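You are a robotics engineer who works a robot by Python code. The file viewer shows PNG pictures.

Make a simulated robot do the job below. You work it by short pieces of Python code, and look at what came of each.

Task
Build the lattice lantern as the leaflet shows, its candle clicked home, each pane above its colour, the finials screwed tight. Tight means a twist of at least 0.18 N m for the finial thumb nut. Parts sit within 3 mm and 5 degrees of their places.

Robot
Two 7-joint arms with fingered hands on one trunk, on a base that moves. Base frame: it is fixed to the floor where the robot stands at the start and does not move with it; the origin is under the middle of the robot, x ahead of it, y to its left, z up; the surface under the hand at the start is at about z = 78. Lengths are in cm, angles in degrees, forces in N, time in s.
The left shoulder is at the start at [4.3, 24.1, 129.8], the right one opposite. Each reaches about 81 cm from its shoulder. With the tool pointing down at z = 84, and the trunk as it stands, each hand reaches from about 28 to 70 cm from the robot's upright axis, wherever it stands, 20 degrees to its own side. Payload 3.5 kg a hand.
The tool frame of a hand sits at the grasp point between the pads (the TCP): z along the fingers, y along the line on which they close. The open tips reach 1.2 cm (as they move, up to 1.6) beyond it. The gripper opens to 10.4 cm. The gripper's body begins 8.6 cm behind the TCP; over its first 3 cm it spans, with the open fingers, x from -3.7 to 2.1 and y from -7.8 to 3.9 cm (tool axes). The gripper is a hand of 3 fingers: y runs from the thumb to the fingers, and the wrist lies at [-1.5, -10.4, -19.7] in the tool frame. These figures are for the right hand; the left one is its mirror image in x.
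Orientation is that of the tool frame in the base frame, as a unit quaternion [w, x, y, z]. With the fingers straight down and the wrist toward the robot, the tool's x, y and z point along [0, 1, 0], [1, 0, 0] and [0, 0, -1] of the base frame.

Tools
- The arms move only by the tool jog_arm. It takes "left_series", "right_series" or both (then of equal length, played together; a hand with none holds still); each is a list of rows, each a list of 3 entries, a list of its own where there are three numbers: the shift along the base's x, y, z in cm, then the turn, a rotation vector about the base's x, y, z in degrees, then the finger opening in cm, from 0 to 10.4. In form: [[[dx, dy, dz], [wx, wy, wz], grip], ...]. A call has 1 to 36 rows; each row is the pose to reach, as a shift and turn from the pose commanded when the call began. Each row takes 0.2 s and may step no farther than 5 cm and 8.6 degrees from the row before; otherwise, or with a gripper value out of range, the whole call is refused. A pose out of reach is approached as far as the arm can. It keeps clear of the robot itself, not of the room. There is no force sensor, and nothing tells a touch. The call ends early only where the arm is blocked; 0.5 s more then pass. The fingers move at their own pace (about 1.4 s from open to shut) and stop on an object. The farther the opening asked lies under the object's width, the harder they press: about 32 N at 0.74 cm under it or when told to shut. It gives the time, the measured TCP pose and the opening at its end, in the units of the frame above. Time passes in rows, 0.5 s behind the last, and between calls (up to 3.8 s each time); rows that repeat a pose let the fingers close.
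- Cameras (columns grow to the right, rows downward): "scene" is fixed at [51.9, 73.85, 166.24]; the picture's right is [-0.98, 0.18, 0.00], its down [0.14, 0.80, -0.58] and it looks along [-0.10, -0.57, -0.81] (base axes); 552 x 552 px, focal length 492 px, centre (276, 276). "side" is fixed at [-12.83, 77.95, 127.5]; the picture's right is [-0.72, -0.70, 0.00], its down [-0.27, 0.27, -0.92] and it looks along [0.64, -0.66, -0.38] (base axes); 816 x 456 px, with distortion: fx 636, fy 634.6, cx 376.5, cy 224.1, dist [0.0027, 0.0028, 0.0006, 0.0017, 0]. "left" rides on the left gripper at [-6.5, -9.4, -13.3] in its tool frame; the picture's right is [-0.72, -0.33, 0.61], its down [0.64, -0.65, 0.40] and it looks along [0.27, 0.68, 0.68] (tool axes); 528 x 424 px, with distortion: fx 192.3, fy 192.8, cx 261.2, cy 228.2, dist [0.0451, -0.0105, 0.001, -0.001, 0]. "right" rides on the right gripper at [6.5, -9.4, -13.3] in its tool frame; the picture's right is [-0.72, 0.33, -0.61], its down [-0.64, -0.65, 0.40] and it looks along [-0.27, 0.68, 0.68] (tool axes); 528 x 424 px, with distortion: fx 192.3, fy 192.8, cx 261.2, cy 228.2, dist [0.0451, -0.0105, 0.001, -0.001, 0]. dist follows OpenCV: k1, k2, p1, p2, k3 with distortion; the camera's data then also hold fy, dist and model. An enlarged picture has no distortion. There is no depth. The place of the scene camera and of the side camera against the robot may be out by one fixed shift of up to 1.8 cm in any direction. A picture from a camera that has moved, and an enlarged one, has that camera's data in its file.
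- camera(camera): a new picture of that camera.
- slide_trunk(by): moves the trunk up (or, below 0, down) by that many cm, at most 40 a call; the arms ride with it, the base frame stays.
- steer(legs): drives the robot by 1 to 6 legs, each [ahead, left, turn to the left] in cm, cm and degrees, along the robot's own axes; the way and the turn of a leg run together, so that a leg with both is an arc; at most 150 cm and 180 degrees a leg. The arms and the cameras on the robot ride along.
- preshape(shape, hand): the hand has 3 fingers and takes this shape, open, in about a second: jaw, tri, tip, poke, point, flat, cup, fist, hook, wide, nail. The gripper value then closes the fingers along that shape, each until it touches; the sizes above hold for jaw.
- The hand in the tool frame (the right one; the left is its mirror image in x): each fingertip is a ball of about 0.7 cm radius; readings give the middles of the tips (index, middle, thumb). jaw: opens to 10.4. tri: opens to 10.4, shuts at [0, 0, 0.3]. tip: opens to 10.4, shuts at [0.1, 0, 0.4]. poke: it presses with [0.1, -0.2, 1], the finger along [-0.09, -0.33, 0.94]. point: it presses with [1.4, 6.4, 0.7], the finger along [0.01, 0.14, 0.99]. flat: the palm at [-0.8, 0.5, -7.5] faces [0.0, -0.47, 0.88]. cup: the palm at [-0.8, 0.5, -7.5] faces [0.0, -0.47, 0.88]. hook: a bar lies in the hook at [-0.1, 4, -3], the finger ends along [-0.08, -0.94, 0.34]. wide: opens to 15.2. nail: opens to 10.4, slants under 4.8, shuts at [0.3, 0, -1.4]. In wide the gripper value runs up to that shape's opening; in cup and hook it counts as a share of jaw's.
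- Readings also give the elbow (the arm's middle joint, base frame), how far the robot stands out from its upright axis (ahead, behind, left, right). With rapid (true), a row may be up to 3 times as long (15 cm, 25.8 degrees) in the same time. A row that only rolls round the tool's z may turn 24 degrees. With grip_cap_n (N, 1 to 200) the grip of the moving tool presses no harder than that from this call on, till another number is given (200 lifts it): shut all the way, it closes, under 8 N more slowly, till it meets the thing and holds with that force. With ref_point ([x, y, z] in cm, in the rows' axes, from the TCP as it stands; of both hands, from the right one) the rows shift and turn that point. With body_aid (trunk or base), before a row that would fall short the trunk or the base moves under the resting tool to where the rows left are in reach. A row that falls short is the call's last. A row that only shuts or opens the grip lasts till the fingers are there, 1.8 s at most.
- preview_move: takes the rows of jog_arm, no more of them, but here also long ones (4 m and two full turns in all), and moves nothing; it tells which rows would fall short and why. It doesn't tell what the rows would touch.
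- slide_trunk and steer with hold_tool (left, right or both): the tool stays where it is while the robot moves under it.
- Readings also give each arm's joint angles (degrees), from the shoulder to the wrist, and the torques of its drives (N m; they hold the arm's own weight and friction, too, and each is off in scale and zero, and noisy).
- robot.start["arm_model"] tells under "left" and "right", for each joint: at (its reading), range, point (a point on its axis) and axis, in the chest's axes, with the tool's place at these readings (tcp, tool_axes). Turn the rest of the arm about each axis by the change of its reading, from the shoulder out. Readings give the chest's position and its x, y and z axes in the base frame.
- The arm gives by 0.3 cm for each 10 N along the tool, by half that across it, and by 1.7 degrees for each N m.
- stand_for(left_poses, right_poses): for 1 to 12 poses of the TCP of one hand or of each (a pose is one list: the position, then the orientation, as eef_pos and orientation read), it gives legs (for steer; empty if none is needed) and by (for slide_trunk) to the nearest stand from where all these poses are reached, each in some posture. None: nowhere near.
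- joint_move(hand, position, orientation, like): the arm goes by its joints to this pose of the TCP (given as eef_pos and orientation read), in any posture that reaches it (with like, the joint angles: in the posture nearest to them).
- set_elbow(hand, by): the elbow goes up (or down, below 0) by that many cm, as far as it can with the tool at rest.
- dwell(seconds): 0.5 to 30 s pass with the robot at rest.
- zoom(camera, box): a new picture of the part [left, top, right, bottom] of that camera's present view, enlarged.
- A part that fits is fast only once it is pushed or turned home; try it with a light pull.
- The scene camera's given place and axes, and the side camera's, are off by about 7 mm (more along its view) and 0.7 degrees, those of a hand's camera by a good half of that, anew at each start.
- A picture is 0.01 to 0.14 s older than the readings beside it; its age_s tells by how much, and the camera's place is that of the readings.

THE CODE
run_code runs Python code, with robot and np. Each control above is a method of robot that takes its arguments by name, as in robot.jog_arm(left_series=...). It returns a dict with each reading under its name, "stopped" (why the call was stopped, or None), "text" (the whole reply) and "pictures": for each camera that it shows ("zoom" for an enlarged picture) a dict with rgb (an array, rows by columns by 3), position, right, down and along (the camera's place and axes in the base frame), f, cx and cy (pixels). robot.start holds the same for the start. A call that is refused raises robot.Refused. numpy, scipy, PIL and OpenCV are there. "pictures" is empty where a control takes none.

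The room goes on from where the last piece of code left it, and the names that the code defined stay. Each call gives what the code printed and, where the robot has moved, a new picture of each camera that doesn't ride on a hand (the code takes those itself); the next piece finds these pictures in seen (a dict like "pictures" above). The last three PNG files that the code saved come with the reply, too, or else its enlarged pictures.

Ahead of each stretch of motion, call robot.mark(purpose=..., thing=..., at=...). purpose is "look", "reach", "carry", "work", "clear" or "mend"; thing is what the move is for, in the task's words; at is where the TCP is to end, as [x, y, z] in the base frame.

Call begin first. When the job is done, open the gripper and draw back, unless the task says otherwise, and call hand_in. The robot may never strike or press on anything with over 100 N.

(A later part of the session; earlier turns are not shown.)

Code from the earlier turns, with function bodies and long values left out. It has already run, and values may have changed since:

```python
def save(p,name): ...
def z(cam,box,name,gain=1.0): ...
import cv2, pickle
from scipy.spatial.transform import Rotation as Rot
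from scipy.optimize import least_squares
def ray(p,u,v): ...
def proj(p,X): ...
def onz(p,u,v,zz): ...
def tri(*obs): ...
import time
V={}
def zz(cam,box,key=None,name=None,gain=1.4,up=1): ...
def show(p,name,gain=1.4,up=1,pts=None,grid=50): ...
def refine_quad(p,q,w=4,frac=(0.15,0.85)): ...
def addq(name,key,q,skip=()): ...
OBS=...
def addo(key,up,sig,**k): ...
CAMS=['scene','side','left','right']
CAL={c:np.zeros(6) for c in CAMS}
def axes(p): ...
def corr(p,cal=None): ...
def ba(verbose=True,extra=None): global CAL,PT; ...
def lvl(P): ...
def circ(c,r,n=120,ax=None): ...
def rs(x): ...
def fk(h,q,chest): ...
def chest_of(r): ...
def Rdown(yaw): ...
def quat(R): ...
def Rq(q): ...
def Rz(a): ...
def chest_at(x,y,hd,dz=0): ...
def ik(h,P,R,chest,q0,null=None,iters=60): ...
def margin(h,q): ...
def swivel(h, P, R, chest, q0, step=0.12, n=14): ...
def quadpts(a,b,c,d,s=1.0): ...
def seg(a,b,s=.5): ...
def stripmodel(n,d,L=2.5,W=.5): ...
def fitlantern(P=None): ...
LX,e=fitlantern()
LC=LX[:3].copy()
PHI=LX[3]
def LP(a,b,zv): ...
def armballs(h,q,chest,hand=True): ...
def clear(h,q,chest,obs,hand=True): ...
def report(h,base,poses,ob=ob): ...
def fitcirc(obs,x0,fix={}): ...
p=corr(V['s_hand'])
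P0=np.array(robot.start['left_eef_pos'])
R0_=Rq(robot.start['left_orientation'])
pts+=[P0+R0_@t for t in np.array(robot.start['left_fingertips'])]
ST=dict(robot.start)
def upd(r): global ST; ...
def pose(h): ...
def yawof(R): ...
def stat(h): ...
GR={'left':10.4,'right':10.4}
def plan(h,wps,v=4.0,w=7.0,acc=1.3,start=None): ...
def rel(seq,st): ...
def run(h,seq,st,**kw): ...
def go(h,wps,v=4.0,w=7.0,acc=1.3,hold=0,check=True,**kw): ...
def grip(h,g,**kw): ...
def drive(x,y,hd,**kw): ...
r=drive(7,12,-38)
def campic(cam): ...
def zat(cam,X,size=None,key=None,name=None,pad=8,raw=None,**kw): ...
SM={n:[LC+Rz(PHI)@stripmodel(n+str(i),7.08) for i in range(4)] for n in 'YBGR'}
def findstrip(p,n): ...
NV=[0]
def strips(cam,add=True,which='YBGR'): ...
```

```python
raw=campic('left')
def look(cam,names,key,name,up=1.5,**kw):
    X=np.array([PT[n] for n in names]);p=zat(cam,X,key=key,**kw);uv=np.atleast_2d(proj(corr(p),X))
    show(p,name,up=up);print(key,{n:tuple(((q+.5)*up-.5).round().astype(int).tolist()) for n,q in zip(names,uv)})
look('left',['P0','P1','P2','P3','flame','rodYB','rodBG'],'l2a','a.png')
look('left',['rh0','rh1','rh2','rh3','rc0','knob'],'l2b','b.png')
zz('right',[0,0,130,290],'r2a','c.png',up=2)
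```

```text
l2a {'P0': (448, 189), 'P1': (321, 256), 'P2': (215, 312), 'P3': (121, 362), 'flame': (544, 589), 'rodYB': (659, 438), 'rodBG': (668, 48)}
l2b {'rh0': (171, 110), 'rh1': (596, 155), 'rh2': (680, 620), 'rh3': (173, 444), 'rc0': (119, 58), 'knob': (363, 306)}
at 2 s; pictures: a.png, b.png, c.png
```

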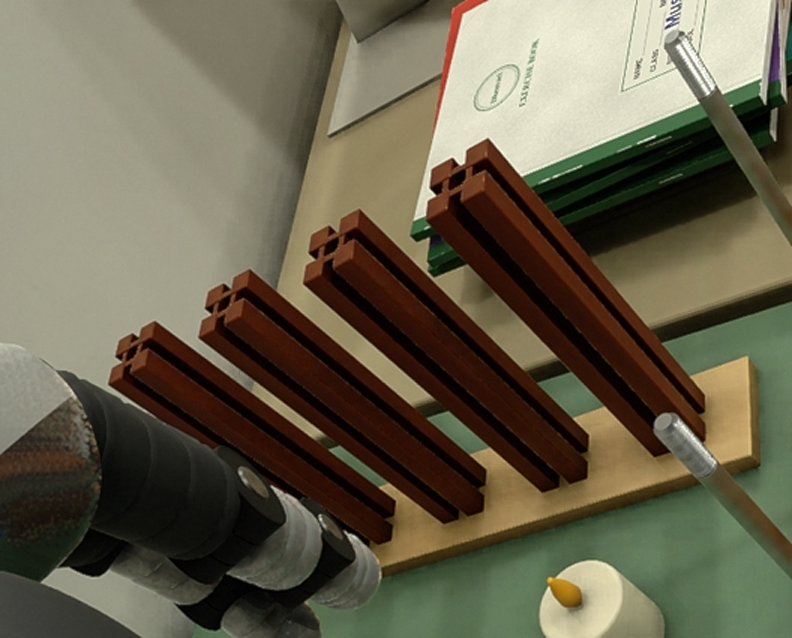

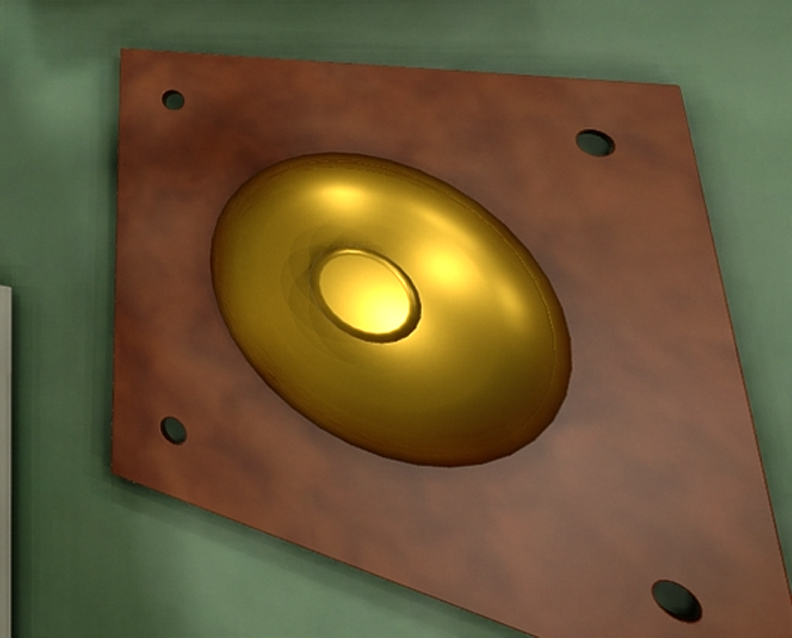

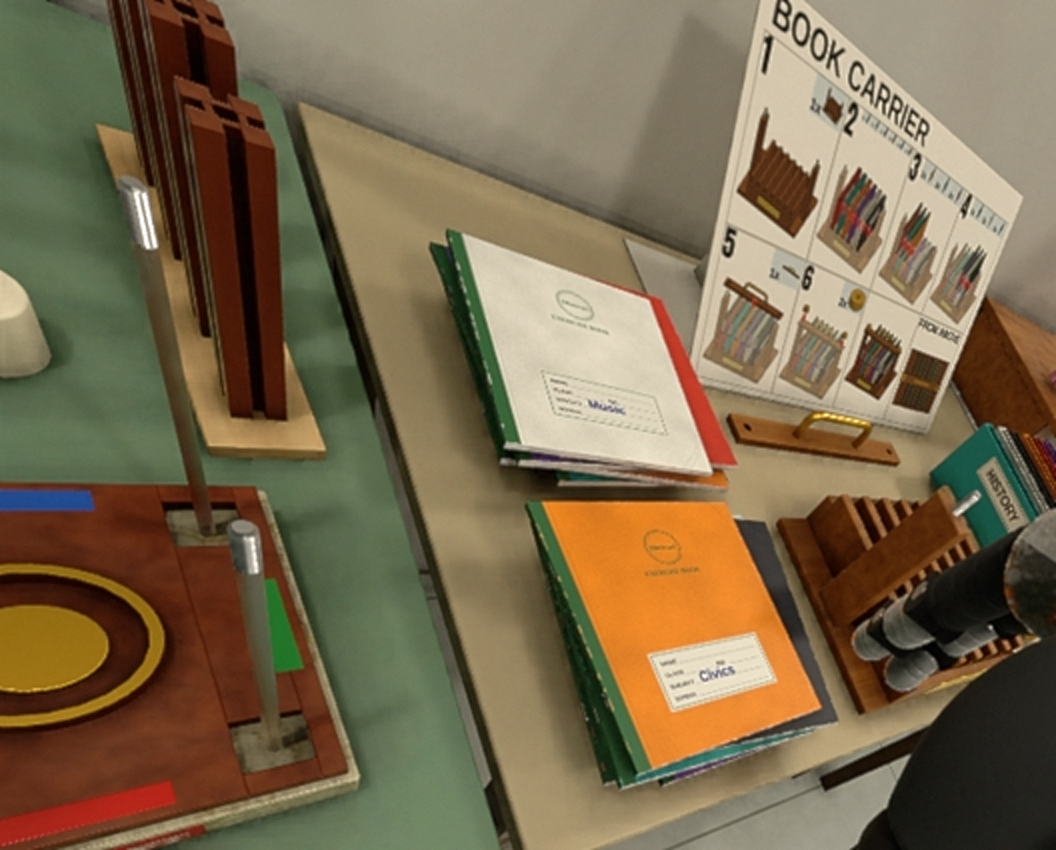

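```python
addo('l2a',1.5,1.2,P0=(457,180),P1=(332,247),P2=(225,303),P3=(132,353),flame=(549,580),rodYB=(665,422),rodBG=(673,37),pb2=(753,455),pb3=(748,357))
addo('l2b',1.5,1.0,rh0=(173,99.5),rh1=(595,143),rh2=(677,601),rh3=(173.5,430),rc0=(121,49),rc1=(679,85),rc3=(111,470))
addo('r2a',2,1.2,rodBG=(130,184),rodGR=(242,527),P0=(224,110),pb2=(208,446),pb3=(326,450),pb1=(96,125),bc1=(257,487),G1=(275,579),G0=(304,669),R1=(175,803),R2=(170,783),B0=(92,491),B3=(95,511))
def ba(verbose=True,extra=None,sp=.06,sr=.08):
    global CAL,PT,STN
    from collections import defaultdict
    g=defaultdict(list)
    for o in OBS: g[o[0]].append(o)
    stn=lambda k:(V[k]['cam'],)+tuple(np.round(V[k]['position'],2))
    names=[n for n in g if len(set(stn(o[1]) for o in g[n]))>=2]
    X0=[tri(*[(corr(V[o[1]]),o[2],o[3]) for o in g[n]])[0] for n in names]
    obs=[o for n in names for o in g[n]];idx=np.array([names.index(o[0]) for o in obs])
    ci=np.array([CAMS.index(V[o[1]]['cam']) for o in obs])
    S=sorted(set(stn(o[1]) for o in obs if V[o[1]]['cam'] in('left','right')));si=np.array([S.index(stn(o[1])) if stn(o[1]) in S else len(S) for o in obs])
    Ms=np.array([axes(V[o[1]]) for o in obs]);Ps=np.array([V[o[1]]['position'] for o in obs],float)
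    fs=np.array([V[o[1]]['f'] for o in obs]);sg=np.array([o[4] for o in obs])
    xy=[]
    for o in obs:
        p=V[o[1]];_,d=ray(p,o[2],o[3]);c=np.linalg.solve(np.stack([p['right'],p['down'],p['along']],1),d);xy.append(c[:2]/c[2])
    xy=np.array(xy);n0=27+6*len(S)
    def rep(x):
        cal=x[:24].reshape(4,6)[ci]+np.vstack([x[27:n0].reshape(-1,6),np.zeros(6)])[si];X=x[n0:].reshape(-1,3)
        c=np.einsum('nij,ni->nj',Ms,X[idx]-Ps)-cal[:,:3]
        c=Rot.from_rotvec(np.radians(cal[:,3:])).inv().apply(c)
        return (c[:,:2]/c[:,2:]-xy)*fs[:,None]
    Msc=axes(robot.start['pictures']['scene']);Msd=axes(robot.start['pictures']['side'])
    def res(x):
        cal=x[:24].reshape(4,6);sh=x[24:27];X=x[n0:].reshape(-1,3)
        r=[(rep(x)/sg[:,None]).ravel(),sh/0.9,(cal[0,:3]-Msc.T@sh)/[.4,.4,.7],(cal[1,:3]-Msd.T@sh)/[.4,.4,.7],cal[:2,3:].ravel()/.45,cal[2:,:3].ravel()/.3,cal[2:,3:].ravel()/.3,(x[27:n0].reshape(-1,6)/([sp]*3+[sr]*3)).ravel()]
        if extra: r.append(extra(dict(zip(names,X))))
        return np.concatenate(r)
    x0=np.concatenate([np.concatenate([CAL[c] for c in CAMS]),np.zeros(3+6*len(S)),np.array(X0).ravel()])
    s=least_squares(res,x0,loss='soft_l1',f_scale=2,x_scale='jac',max_nfev=40)
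    CAL={c:s.x[6*i:6*i+6] for i,c in enumerate(CAMS)};PT=dict(zip(names,s.x[n0:].reshape(-1,3)));STN=dict(zip(S,s.x[27:n0].reshape(-1,6)))
    e=rep(s.x)
    if verbose:
        print('rms',np.sqrt((e**2).mean()),'shift',s.x[24:27])
        for c in CAMS: print(c,CAL[c])
        for k in S[-12:]: print('  ',k[0],np.array(k[1:]),STN[k])
        for o,ee in zip(obs,e):
            if np.linalg.norm(ee)>3*o[4]: print('  out',o[:2],ee)
def relantern():
    global LX,LC,PHI,SM
    LX,e=fitlantern();LC=LX[:3].copy();PHI=LX[3];print('lantern',LX,e)
    SM={n:[LC+Rz(PHI)@stripmodel(n+str(i),LX[4],LX[5],LX[6]) for i in range(4)] for n in 'YBGR'}
t=time.time();ba(extra=lvl);relantern();print(time.time()-t,PT['flame'],PT['P0'],PT['rh0'])
```

```text
rms 0.5399138241934558 shift [ 0.19 -0.45  0.09]
scene [-0.65 -0.07  0.49 -1.    0.6  -0.05]
side [ 0.61 -0.49 -0.24 -0.01  0.05 -0.06]
left [ 0.22  0.29 -1.09 -0.28 -0.22  0.38]
right [ 0.03  0.18  0.13 -0.07 -0.07  0.08]
   left [ 27.64  10.84 116.14] [-0.01  0.    0.03  0.04  0.02  0.06]
   left [ 35.61   3.18 116.08] [ 0.01  0.01 -0.05 -0.06 -0.04 -0.04]
   right [ 29.1  -24.42 116.86] [-0.02 -0.05 -0.02  0.08 -0.07 -0.03]
   right [ 39.96 -14.61 116.88] [ 0.02  0.06  0.02 -0.09  0.06  0.03]
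lantern [ 44.61 -14.73  81.33  18.2    7.12   2.52   0.5 ] 0.020445784459539595
2.4122555255889893 [62.08 -9.4  83.89] [ 62.15 -18.73  95.2 ] [42.94 -1.24 78.79]
at 2 s; pictures: none, as the robot has not moved
```

```python
YS=PHI-90+6
robot.mark(purpose='reach',thing='candle',at=[62.2,-9.3,80.9])
r=go('left',[dict(P=[59,-4.5,101],R=Rdown(-58),g=7,r=6),dict(P=[62.2,-9.2,90],R=Rdown(YS),g=6)])
stat('left')
strips('left');show(campic('left'),'a.png',up=1.5)
```

```text
rows 10 err [0.14 0.09 0.09] [-0.31 -0.18 -0.18]
left t 4.4 P [62.34 -9.11 90.09] yaw -65.99 ztilt [ 0.18 -0.31] w 5.95 elbow [42.0, 22.26, 104.66] 
   q [31.4, 12.3, -15.5, 81.6, 27.1, -69.1, -13.7] tau [9.33, 1.43, 1.56, 5.26, 0.24, 0.72, 0.0] 
   tips [[-0.62, 3.66, 0.45], [1.13, 3.7, 0.37], [0.07, -3.84, 0.29]] chest [9.1, 10.72, 130.06] base [7.5, 12.07, -39.1]
left strip offsets {'B': array([0.13, 0.27]), 'G': array([0.16, 0.24])}
at 4 s; pictures: scene, side, a.png
```

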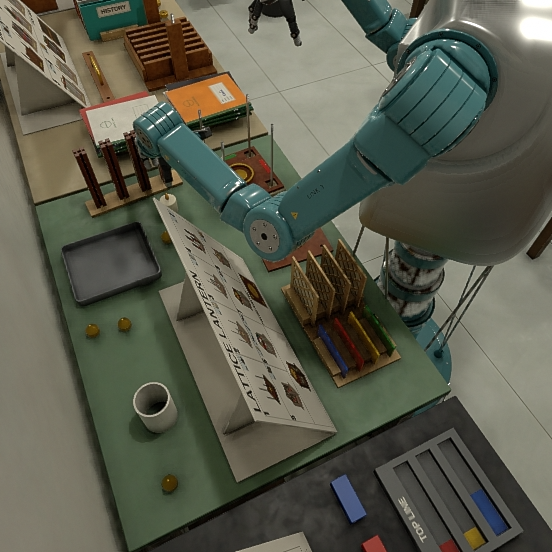

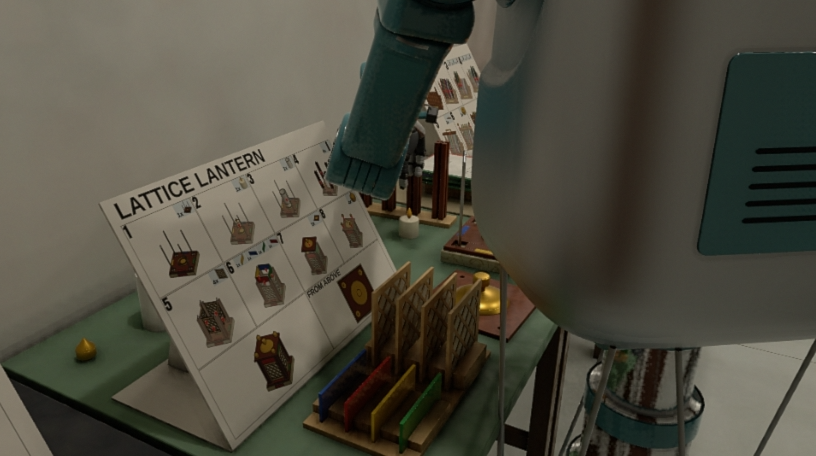

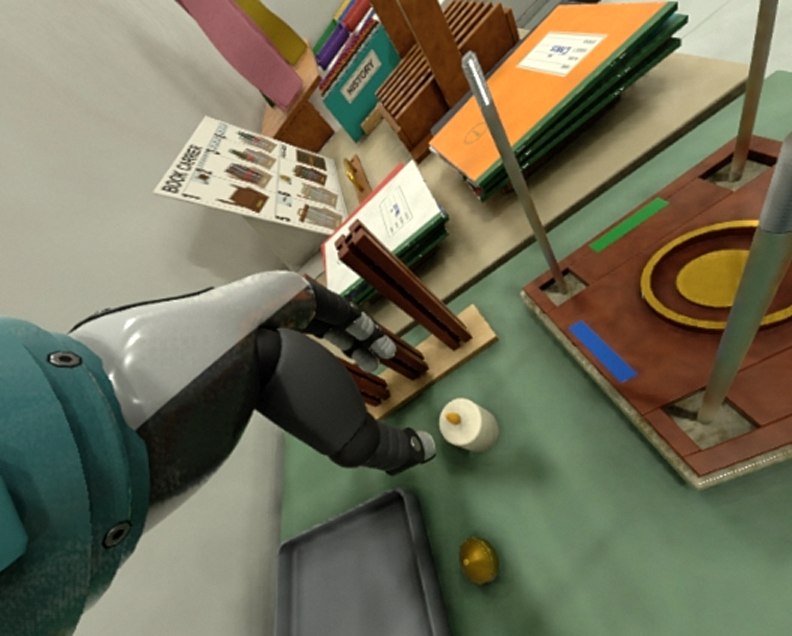

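```python
look('left',['flame','P0','pb2','pb3'],'l3a','a.png',pad=14)
look('left',['rodBG','bc1'],'l3b','b.png',pad=14)
p=zat('left',[63.4,-.8,80],size=88,key='l3f',name='c.png',up=1.5)
```

```text
l3a {'flame': (465, 576), 'P0': (180, 61), 'pb2': (614, 350), 'pb3': (544, 257)}
l3b {'rodBG': (331, 47), 'bc1': (461, 588)}
at 4 s; pictures: a.png, b.png, c.png
```

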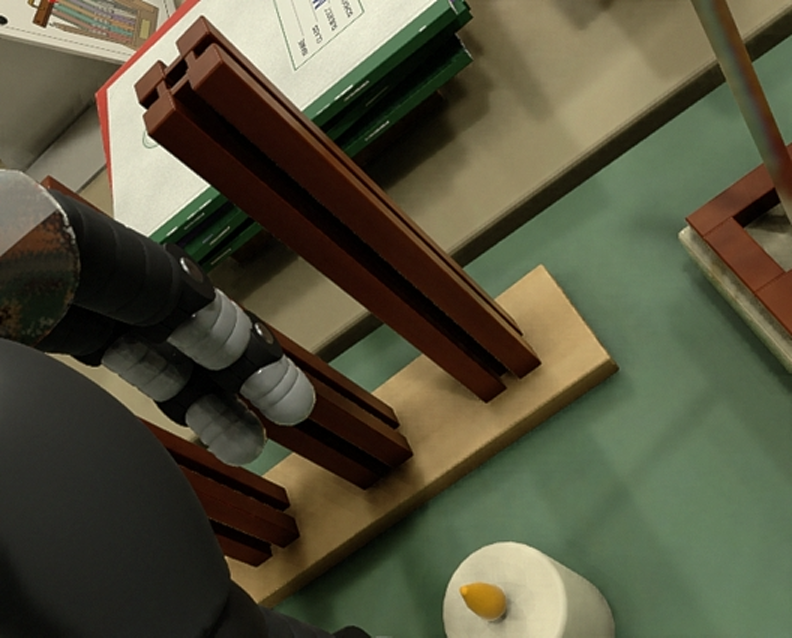

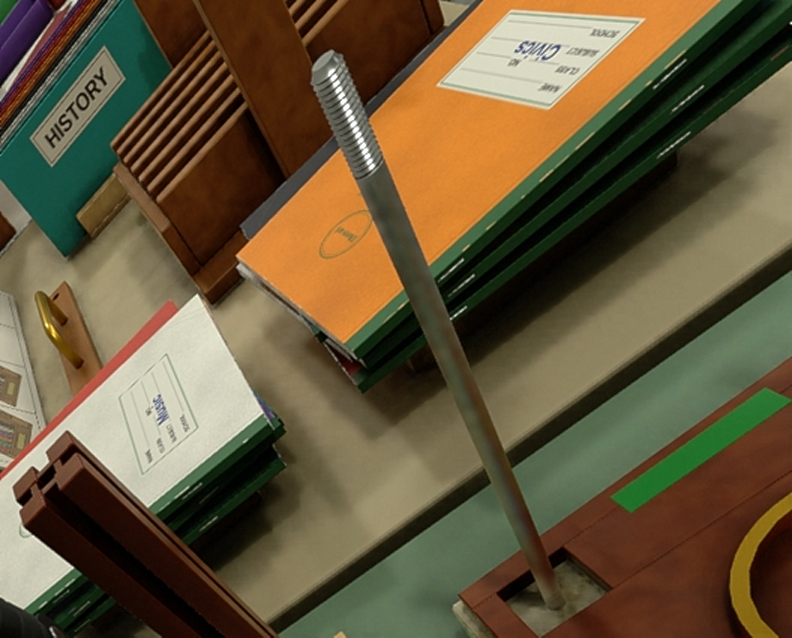

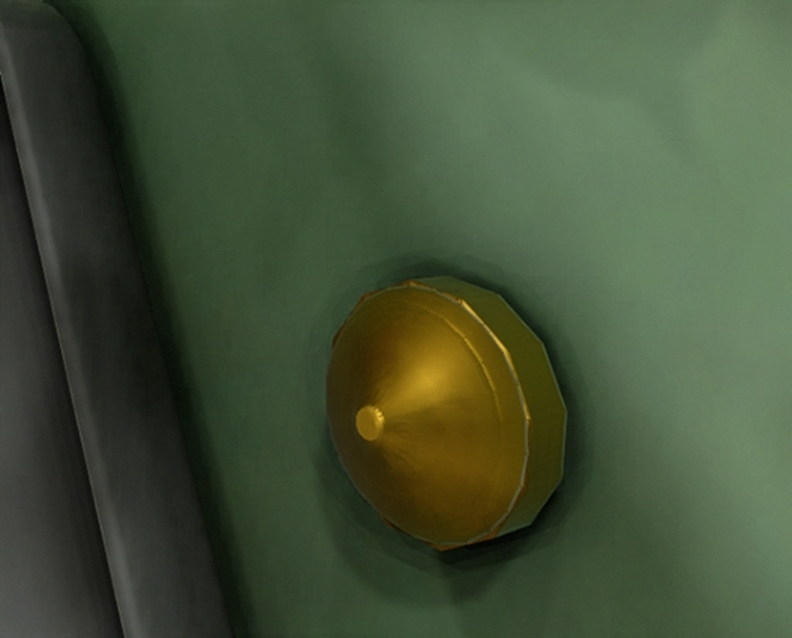

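```python
addo('l3a',1.5,1.2,flame=(463,590),P0=(177,73),pb2=(614,363),pb3=(541,265),bc1=(687,218))
addo('l3b',1.5,1.2,rodBG=(324,59),bc1=(459,595),P0=(46,478))
ba(extra=lvl);relantern();print(PT['flame'],PT['P0'],PT['rh0'])
def tipsW(h):
    P,R=pose(h);return P+np.array(ST[h+'_fingertips'])@R.T
def ballpts(p,c,r=.7,n=16):
    d=c-p['position'];d/=np.linalg.norm(d);a=np.cross(d,[0,0,1.]);a/=np.linalg.norm(a);b=np.cross(d,a)
    return [c+r*(a*np.cos(t)+b*np.sin(t)) for t in np.linspace(0,2*np.pi,n,endpoint=False)]
def showtips(cam,h,name,up=1.5,pad=20,**kw):
    T=tipsW(h);p=zat(cam,T,pad=pad,**kw);c=corr(p);show(p,name,up=up,pts=proj(c,np.array([x for t in T for x in ballpts(c,t)]+list(T))));return p
showtips('left','left','a.png');showtips('side','left','b.png',up=1)
```

```text
rms 0.5533900747065884 shift [ 0.18 -0.34  0.13]
scene [-0.68  0.03  0.28 -1.04  0.54 -0.14]
side [ 0.61 -0.48 -0.4  -0.04 -0.07 -0.07]
left [ 0.17  0.24 -0.96 -0.34 -0.31  0.38]
right [ 0.05  0.07  0.29  0.03 -0.17  0.04]
   left [ 27.64  10.84 116.14] [-0.    0.    0.01  0.02  0.02  0.03]
   left [ 35.61   3.18 116.08] [-0.02  0.06 -0.06 -0.14 -0.05 -0.04]
   left [ 52.51  -3.23 103.26] [ 0.03 -0.05  0.02  0.06  0.    0.04]
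   right [ 29.1  -24.42 116.86] [-0.04 -0.06 -0.03  0.09 -0.1  -0.03]
   right [ 39.96 -14.61 116.88] [ 0.04  0.06  0.04 -0.08  0.08  0.03]
lantern [ 44.83 -14.69  81.2   18.32   7.14   2.52   0.51] 0.01975438627166426
[62.33 -9.29 83.78] [ 62.4  -18.67  95.1 ] [43.13 -1.17 78.67]
at 4 s; pictures: a.png, b.png
```

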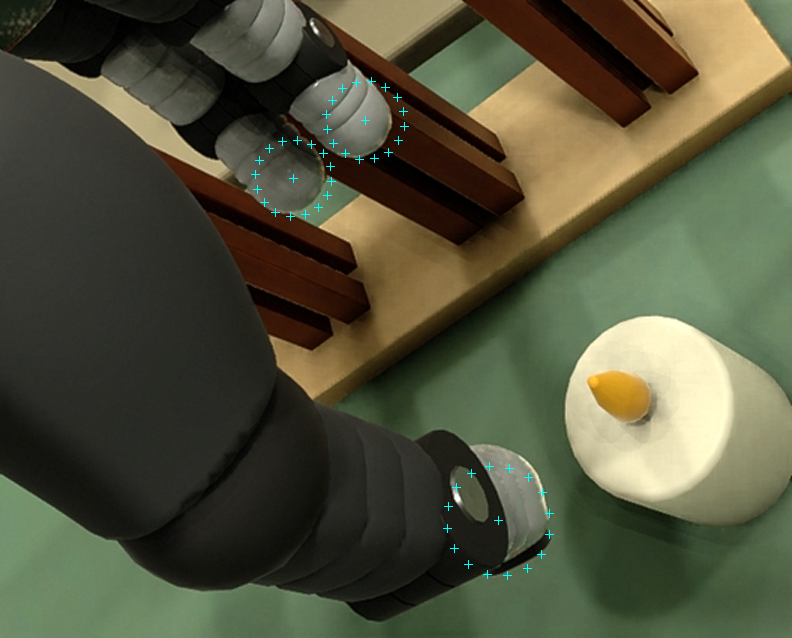

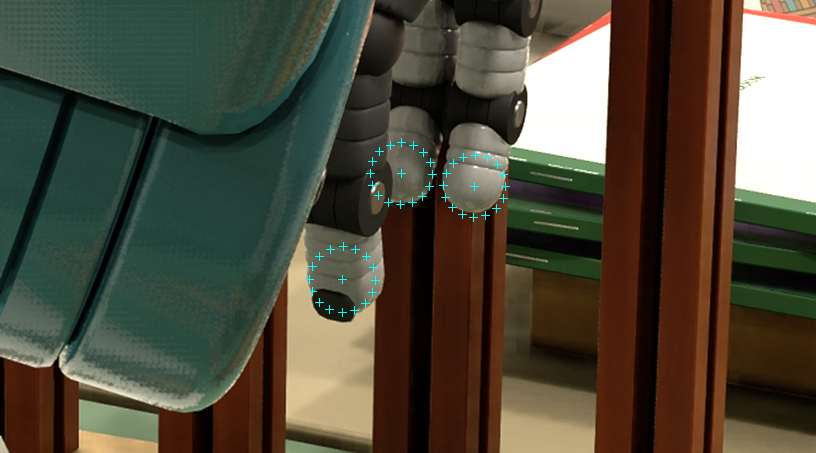

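```python
R=Rdown(YS);Pc=np.array([*PT['flame'][:2],80.65])-R@[.2,0,0]
robot.mark(purpose='reach',thing='candle',at=Pc.tolist())
go('left',[dict(P=Pc,R=R,g=5.6)],v=3)
grip('left',0,grip_cap_n=30);stat('left')
showtips('left','left','a.png',pad=30);zat('side',Pc,size=136,name='b.png');strips('left')
```

```text
rows 6 err [-0.09 -0.01 -0.16] [ 0.14 -0.09  0.04]
left t 8.4 P [62.05 -9.4  80.53] yaw -65.99 ztilt [0.06 0.25] w 0.0 elbow [41.85, 22.19, 104.92] 
   q [32.0, 12.9, -24.1, 63.3, 31.1, -50.1, -15.7] tau [9.61, 1.21, 1.8, 5.02, 0.3, 0.62, 0.02] 
   tips [[-0.6, 0.49, 0.42], [1.09, 0.41, 0.44], [-0.04, -0.74, 0.31]] chest [9.09, 10.72, 130.11] base [7.5, 12.07, -39.1]
left strip offsets {'B': array([ 0.05, -0.02])}
at 9 s; pictures: scene, side, a.png, b.png
```

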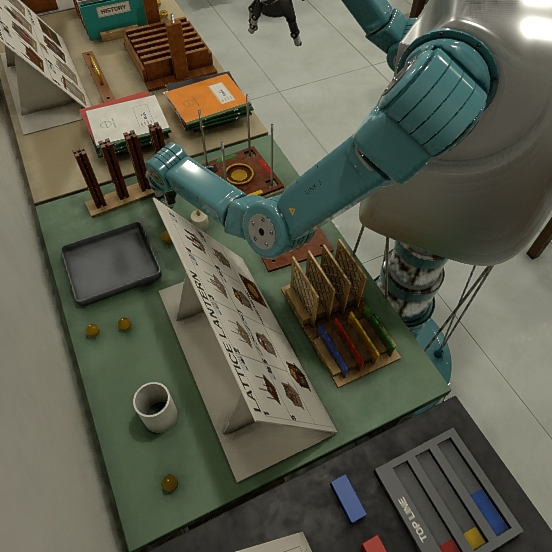

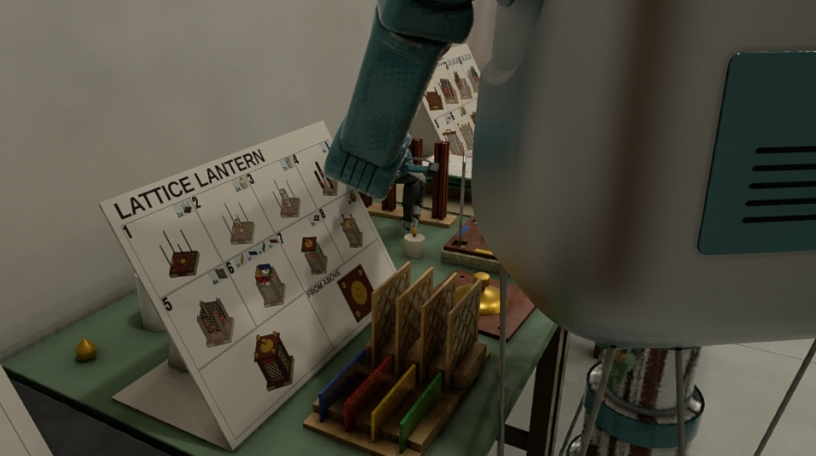

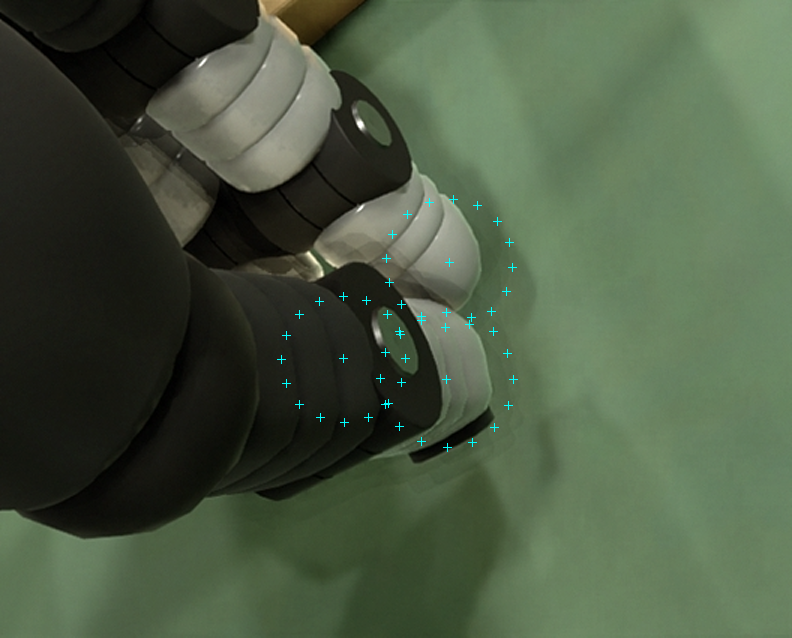

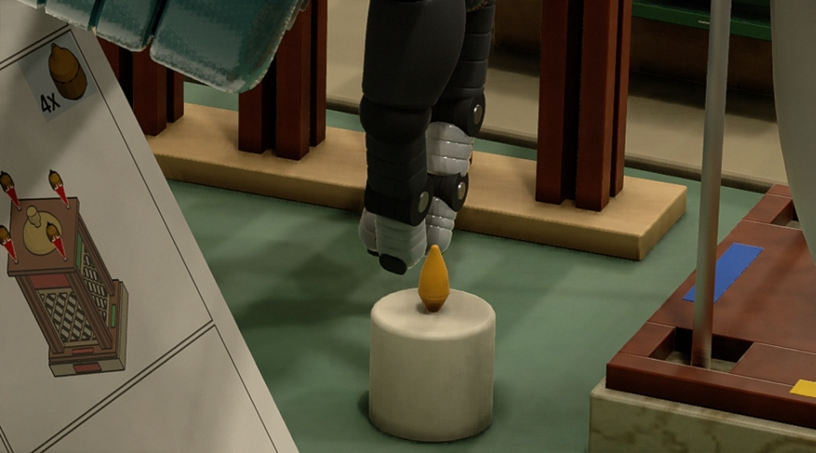

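```python
p1=zat('side',[57,-4,81],size=136,key='d_c2',name='a.png')
p2=zat('scene',[57,-4,81],size=92,key='s_c2',name='b.png')
show(campic('left'),'c.png',up=1.5)
```

```text
at 9 s; pictures: a.png, b.png, c.png
```

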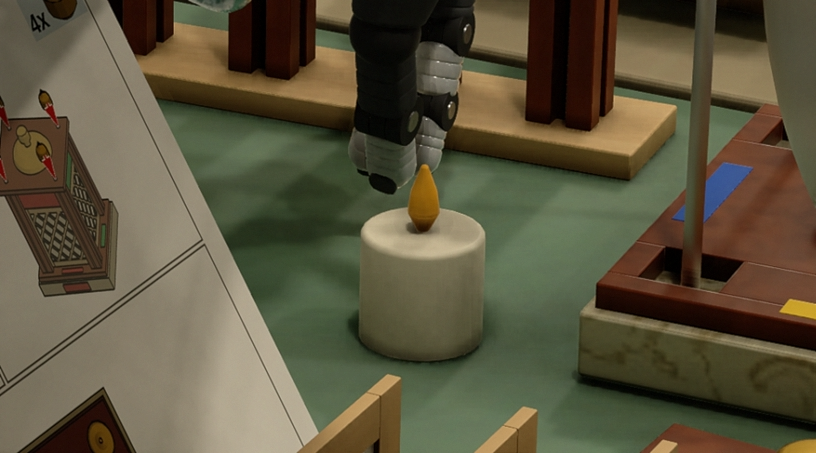

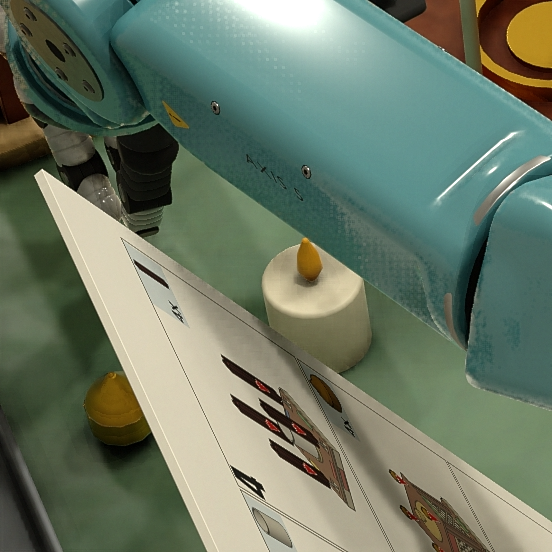

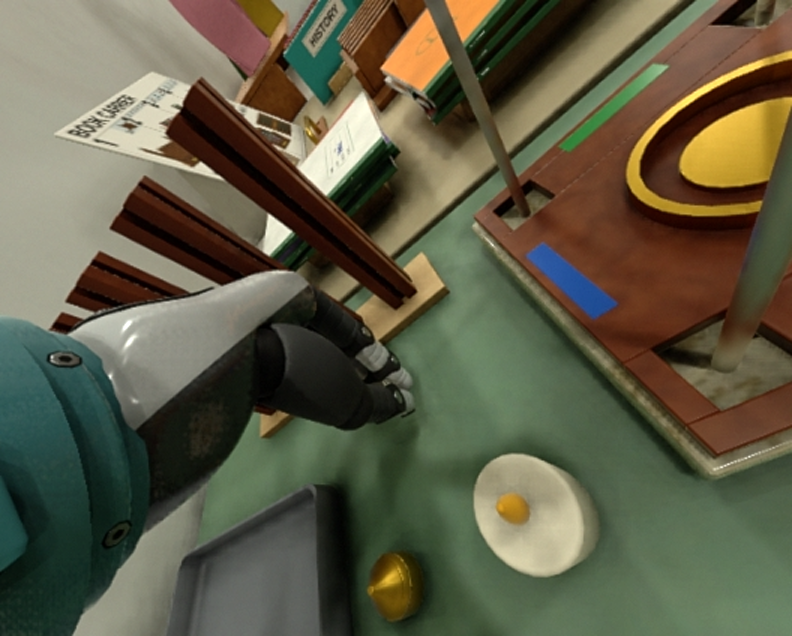

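```python
p3=zz('left',[300,295,410,390],'l_c2','c.png')
uv=proj(corr(p3),tri((corr(p1),425,166),(corr(p2),305,238))[0]);print(uv)
X,e=tri((corr(p1),425,166),(corr(p2),305,238));print(X,e)
R=Rdown(YS);Pc=np.array([*X[:2],80.5])-R@[.2,0,0]
ch=chest_of(ST)
for q in swivel('left',Pc,R,ch,ST['left_joint angles'],n=4): print(fk('left',q,ch)[2][3],clear('left',q,ch,['leaflet','rods','lattices']))
```

```text
[176.47 190.33]
[55.65 -3.19 83.7 ] [0.04, 0.04]
[ 37.57  30.43 102.17] {'leaflet': 3.0, 'rods': 5.8, 'lattices': 7.5}
[ 35.09  28.72 101.16] {'leaflet': 3.0, 'rods': 5.8, 'lattices': 6.2}
[ 32.7   26.59 100.53] {'leaflet': 3.0, 'rods': 5.8, 'lattices': 5.5}
[ 30.53  24.13 100.33] {'leaflet': 3.0, 'rods': 5.8, 'lattices': 5.3}
[ 28.67  21.44 100.58] {'leaflet': 3.0, 'rods': 5.8, 'lattices': 5.6}
[ 40.04  31.69 103.49] {'leaflet': 3.0, 'rods': 5.8, 'lattices': 9.5}
[ 42.39  32.5  105.02] {'leaflet': 2.9, 'rods': 5.8, 'lattices': 11.1}
[ 44.55  32.9  106.68] {'leaflet': 2.8, 'rods': 5.8, 'lattices': 12.3}
[ 46.48  32.94 108.39] {'leaflet': 2.7, 'rods': 5.8, 'lattices': 13.3}
at 9 s; pictures: c.png
```

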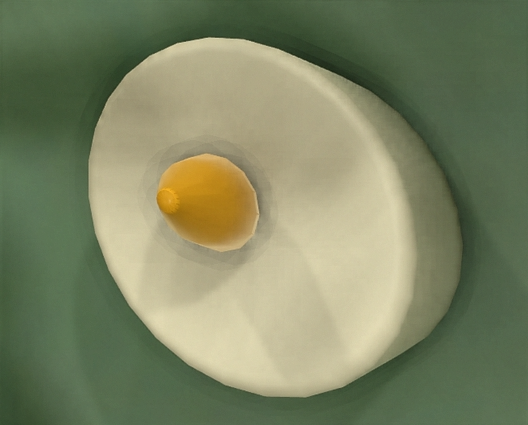

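```python
addo('d_c2',1,1.2,flame2=(425,166));addo('s_c2',1,1.2,flame2=(305,238));addo('l_c2',1,2,flame2=(166,201))
ba(extra=lvl);relantern();X=PT['flame2'];print(X)
Pc=np.array([*X[:2],80.45])-R@[.15,0,0]
robot.mark(purpose='mend',thing='candle',at=Pc.tolist())
P,_=pose('left')
go('left',[dict(P=P+[-.5,.5,7],g=3.5,r=3),dict(P=Pc+[0,0,7],R=R,g=6,r=3),dict(P=Pc,g=6,v=1.8)],v=2.5)
stat('left')
showtips('left','left','a.png',pad=30);showtips('side','left','b.png',up=1,pad=25)
```

```text
rms 0.5708155111311468 shift [ 0.17 -0.47  0.13]
scene [-0.67 -0.09  0.43 -1.05  0.53 -0.14]
side [ 0.7  -0.53 -0.28 -0.02 -0.09 -0.03]
left [ 0.21  0.19 -0.98 -0.33 -0.35  0.38]
right [ 0.05  0.07  0.28  0.06 -0.17  0.06]
   left [ 27.64  10.84 116.14] [-0.    0.    0.01  0.03  0.03  0.04]
   left [ 35.61   3.18 116.08] [-0.03  0.06 -0.05 -0.15 -0.05 -0.03]
   left [52.31 -3.64 93.97] [ 0.04 -0.01  0.01  0.   -0.   -0.02]
   left [ 52.51  -3.23 103.26] [ 0.   -0.04  0.01  0.06 -0.    0.04]
   right [ 29.1  -24.42 116.86] [-0.04 -0.06 -0.03  0.09 -0.11 -0.02]
   right [ 39.96 -14.61 116.88] [ 0.04  0.07  0.04 -0.09  0.09  0.03]
lantern [ 44.83 -14.69  81.28  18.32   7.12   2.52   0.5 ] 0.01964471959914249
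[55.63 -3.15 83.83]
rows 11 err [0.09 0.09 0.  ] [0.09 0.14 0.51]
left t 11.1 P [55.58 -3.12 80.45] yaw -65.29 ztilt [-0.14  0.09] w 5.84 elbow [37.93, 30.51, 102.05] 
   q [14.2, 20.1, -22.7, 89.3, 26.4, -54.8, -6.5] tau [6.49, 2.01, 1.87, 4.71, 0.09, 0.7, -0.02] 
   tips [[-0.57, 3.74, 0.32], [1.15, 3.63, 0.38], [0.07, -3.71, 0.34]] chest [9.09, 10.72, 130.11] base [7.5, 12.07, -39.1]
at 11 s; pictures: scene, side, a.png, b.png
```

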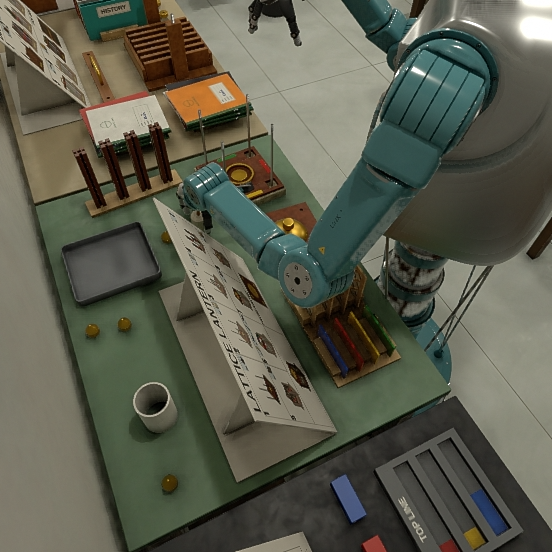

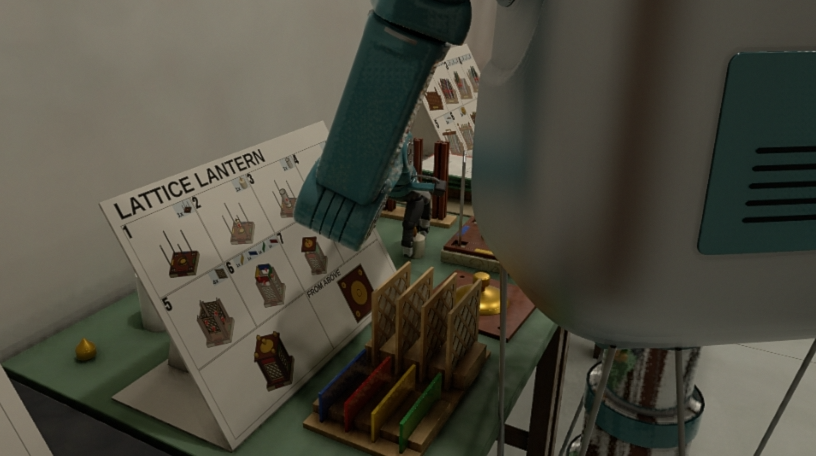

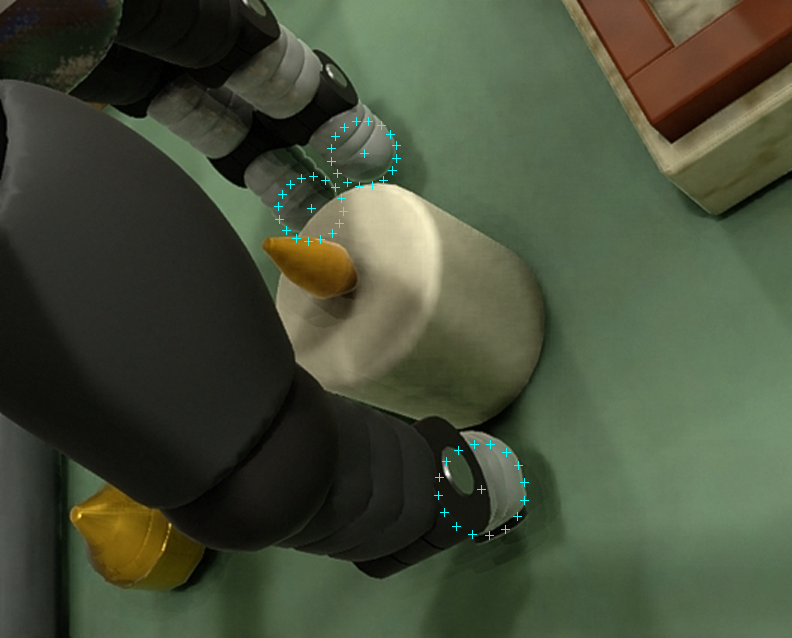

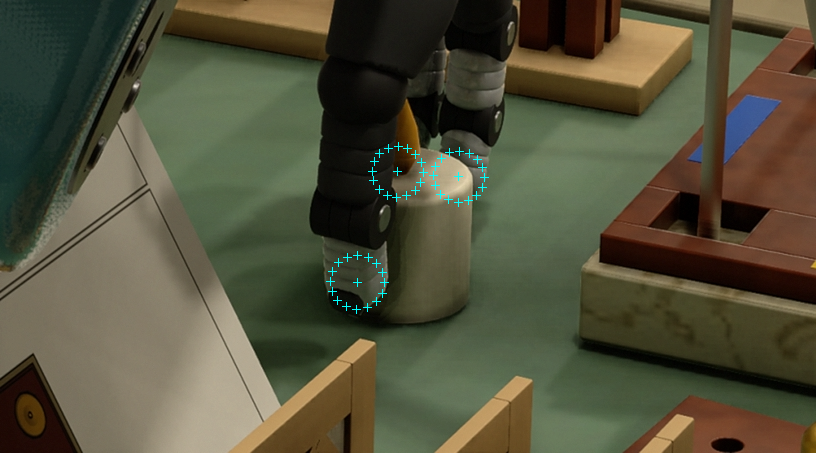

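```python
grip('left',0,grip_cap_n=5);stat('left')
showtips('left','left','a.png',pad=35);showtips('side','left','b.png',up=1,pad=25)
```

```text
left t 12.6 P [55.56 -3.11 80.44] yaw -65.29 ztilt [-0.02  0.11] w 3.11 elbow [37.93, 30.51, 102.05] 
   q [14.1, 20.1, -22.7, 89.4, 26.3, -54.9, -6.5] tau [6.66, 2.82, 1.93, 4.9, 0.25, 0.75, -0.01] 
   tips [[-0.61, 2.16, 0.43], [1.08, 2.12, 0.33], [-0.07, -2.65, 0.32]] chest [9.09, 10.72, 130.11] base [7.5, 12.07, -39.1]
at 13 s; pictures: scene, side, a.png, b.png
```

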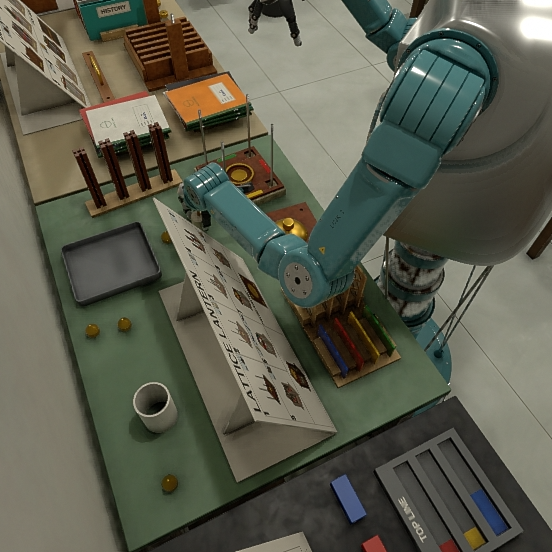

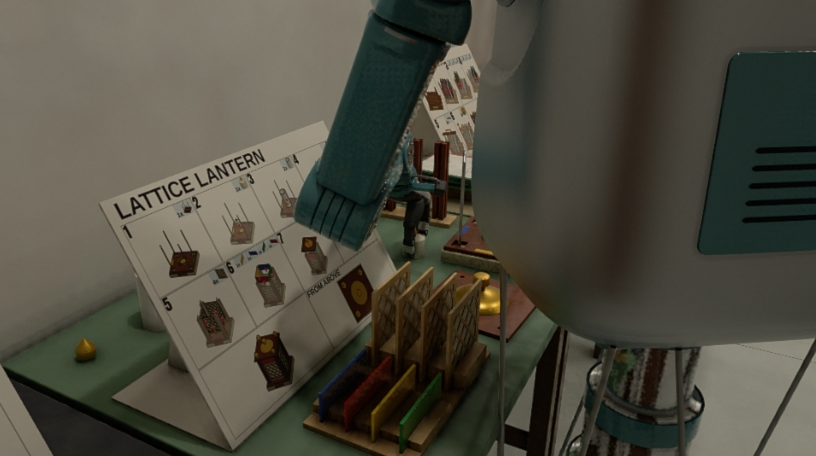

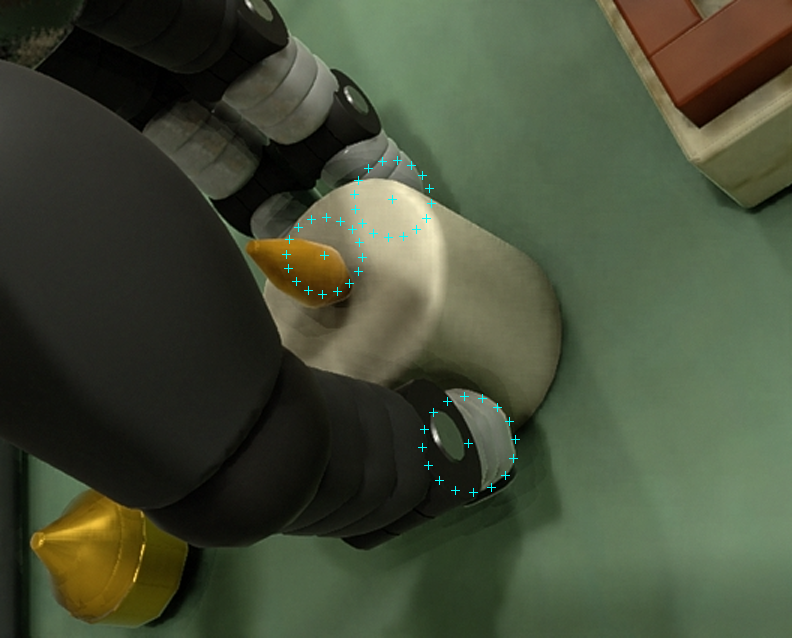

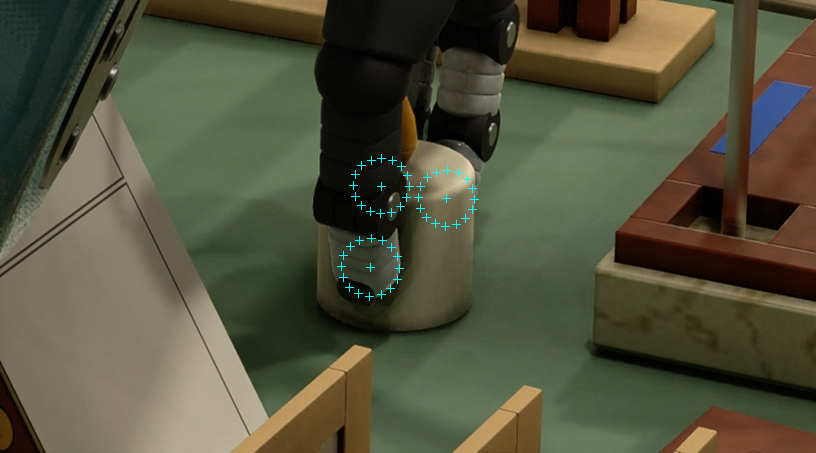

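```python
P,Rg=pose('left');cand_t=Rg.T@(np.array([*PT['flame2'][:2],78.1])-P);print(cand_t)
R=Rdown(YS);Ph=LP(0,0,81.55+2.0)-R@cand_t
robot.mark(purpose='carry',thing='candle',at=Ph.tolist())
go('left',[dict(P=[P[0],P[1],103.5],r=5),dict(P=[Ph[0],Ph[1],103.5],R=R,r=4),dict(P=Ph,v=3)])
stat('left');strips('left')
showtips('left','left','a.png',pad=60);zat('side',LP(0,0,84),size=136,name='b.png');zat('right',LP(0,0,84),size=130,name='c.png')
```

```text
[0.05 0.07 2.34]
rows 18 err [-0.16 -0.04  0.21] [-0.21  0.42 -0.43]
left t 16.7 P [ 44.6  -14.69  86.1 ] yaw -66.23 ztilt [-0.42 -0.21] w 3.1 elbow [39.66, 23.42, 103.45] 
   q [27.5, 13.2, -48.1, 94.1, 12.9, -65.7, 23.3] tau [7.42, -1.07, 2.42, 5.38, -0.14, 0.55, 0.02] 
   tips [[-0.61, 2.16, 0.43], [1.16, 2.01, 0.39], [-0.07, -2.66, 0.24]] chest [9.09, 10.73, 130.11] base [7.5, 12.07, -39.1]
left strip offsets {'Y': array([0.15, 0.19]), 'R': array([0.14, 0.17])}
at 17 s; pictures: scene, side, a.png, b.png, c.png
```

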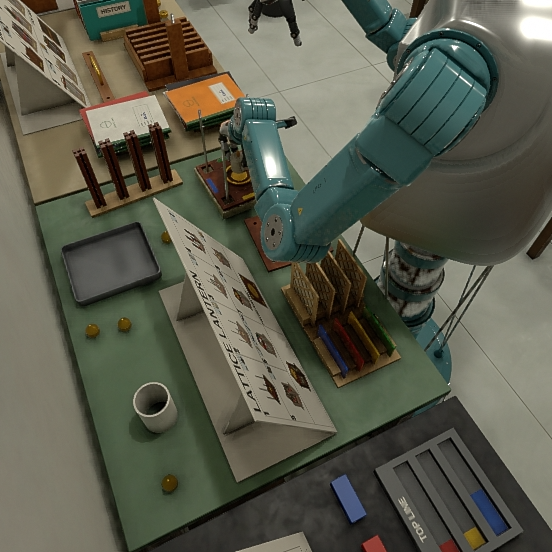

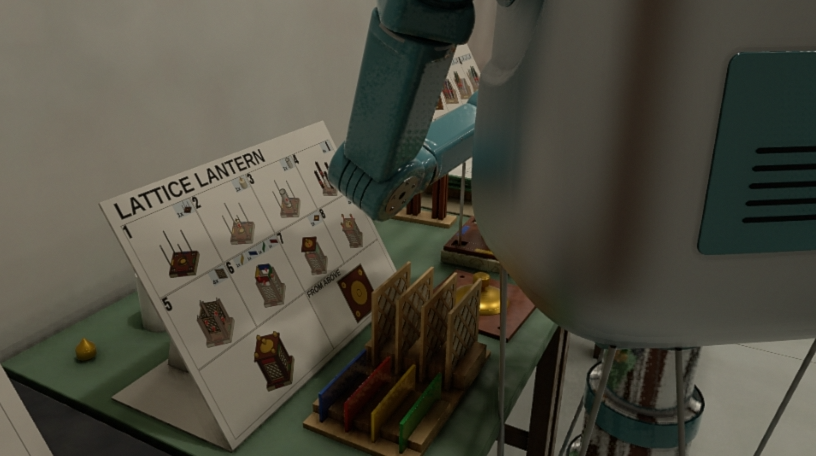

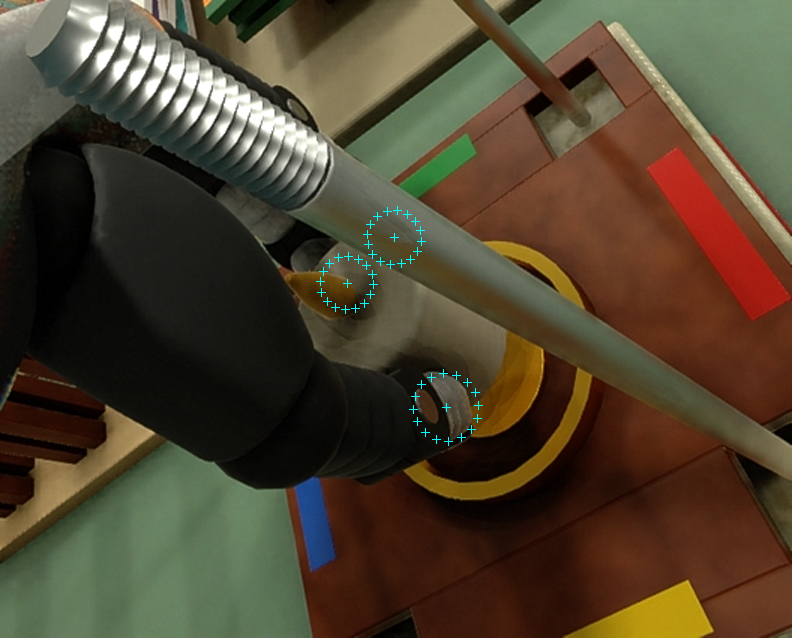

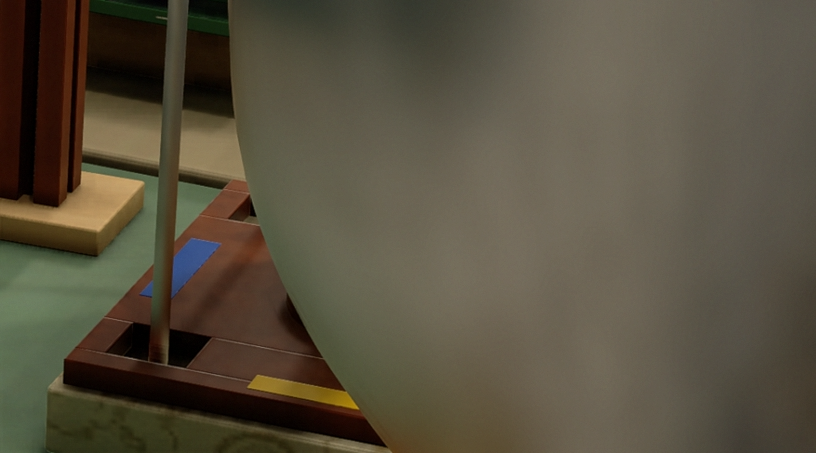

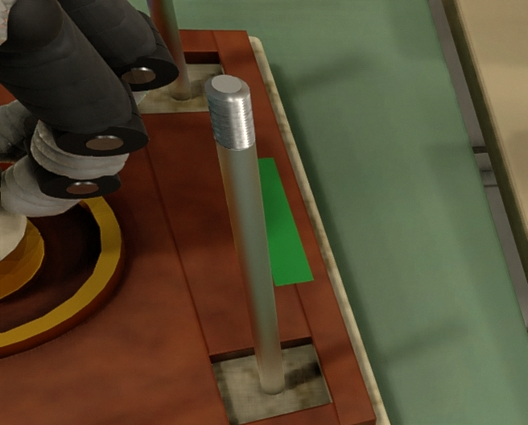

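```python
strips('right');ba(extra=lvl);relantern()
P,R=pose('left');Cb=P+R@cand_t;print('candle bottom',Cb,Rz(-PHI)@(Cb-LC))
def overlay(cam,X,name,pts,up=1.5,**kw):
    p=zat(cam,X,**kw);show(p,name,up=up,pts=proj(corr(p),pts));return p
pts=np.concatenate([circ(Cb,1.9,24),circ(LP(0,0,LC[2]+.28),1.9,24),circ(LP(0,0,LC[2]+.75),3.52,24),[Cb+[0,0,5.72]]])
pa=overlay('scene',LP(0,0,84),'a.png',pts,size=60)
pb=overlay('left',LP(0,0,84),'b.png',pts,size=130)
pc=overlay('right',LP(0,0,84),'c.png',pts,size=88)
```

```text
right strip offsets {'G': array([-0.34, -0.13])}
rms 0.6007580521430652 shift [ 0.33 -0.67  0.08]
scene [-0.8  -0.24  0.76 -1.07  0.58 -0.05]
side [ 0.63 -0.61  0.12 -0.02 -0.    0.03]
left [ 0.26  0.11 -0.94 -0.24 -0.32  0.46]
right [ 0.01  0.04  0.28  0.08 -0.2   0.17]
   left [ 27.64  10.84 116.14] [-0.01  0.02  0.02  0.01  0.02  0.04]
   left [34.99 -8.65 99.37] [ 0.05 -0.08  0.02  0.05  0.02 -0.02]
   left [ 35.61   3.18 116.08] [-0.05  0.1  -0.04 -0.19 -0.06 -0.02]
   left [52.31 -3.64 93.97] [ 0.02 -0.   -0.01  0.   -0.   -0.01]
   left [ 52.51  -3.23 103.26] [-0.01 -0.02 -0.01  0.05 -0.    0.05]
   right [ 29.1  -24.42 116.86] [-0.05 -0.01 -0.02  0.03 -0.09 -0.06]
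   right [ 29.11 -24.37 116.88] [-0.01 -0.11 -0.03  0.1  -0.04  0.07]
   right [ 39.96 -14.61 116.88] [ 0.06  0.15  0.06 -0.14  0.14  0.01]
lantern [ 44.79 -14.69  81.36  18.2    7.1    2.51   0.5 ] 0.042992304587468055
candle bottom [ 44.65 -14.74  83.76] [-0.15 -0.01  2.4 ]
at 17 s; pictures: a.png, b.png, c.png
```

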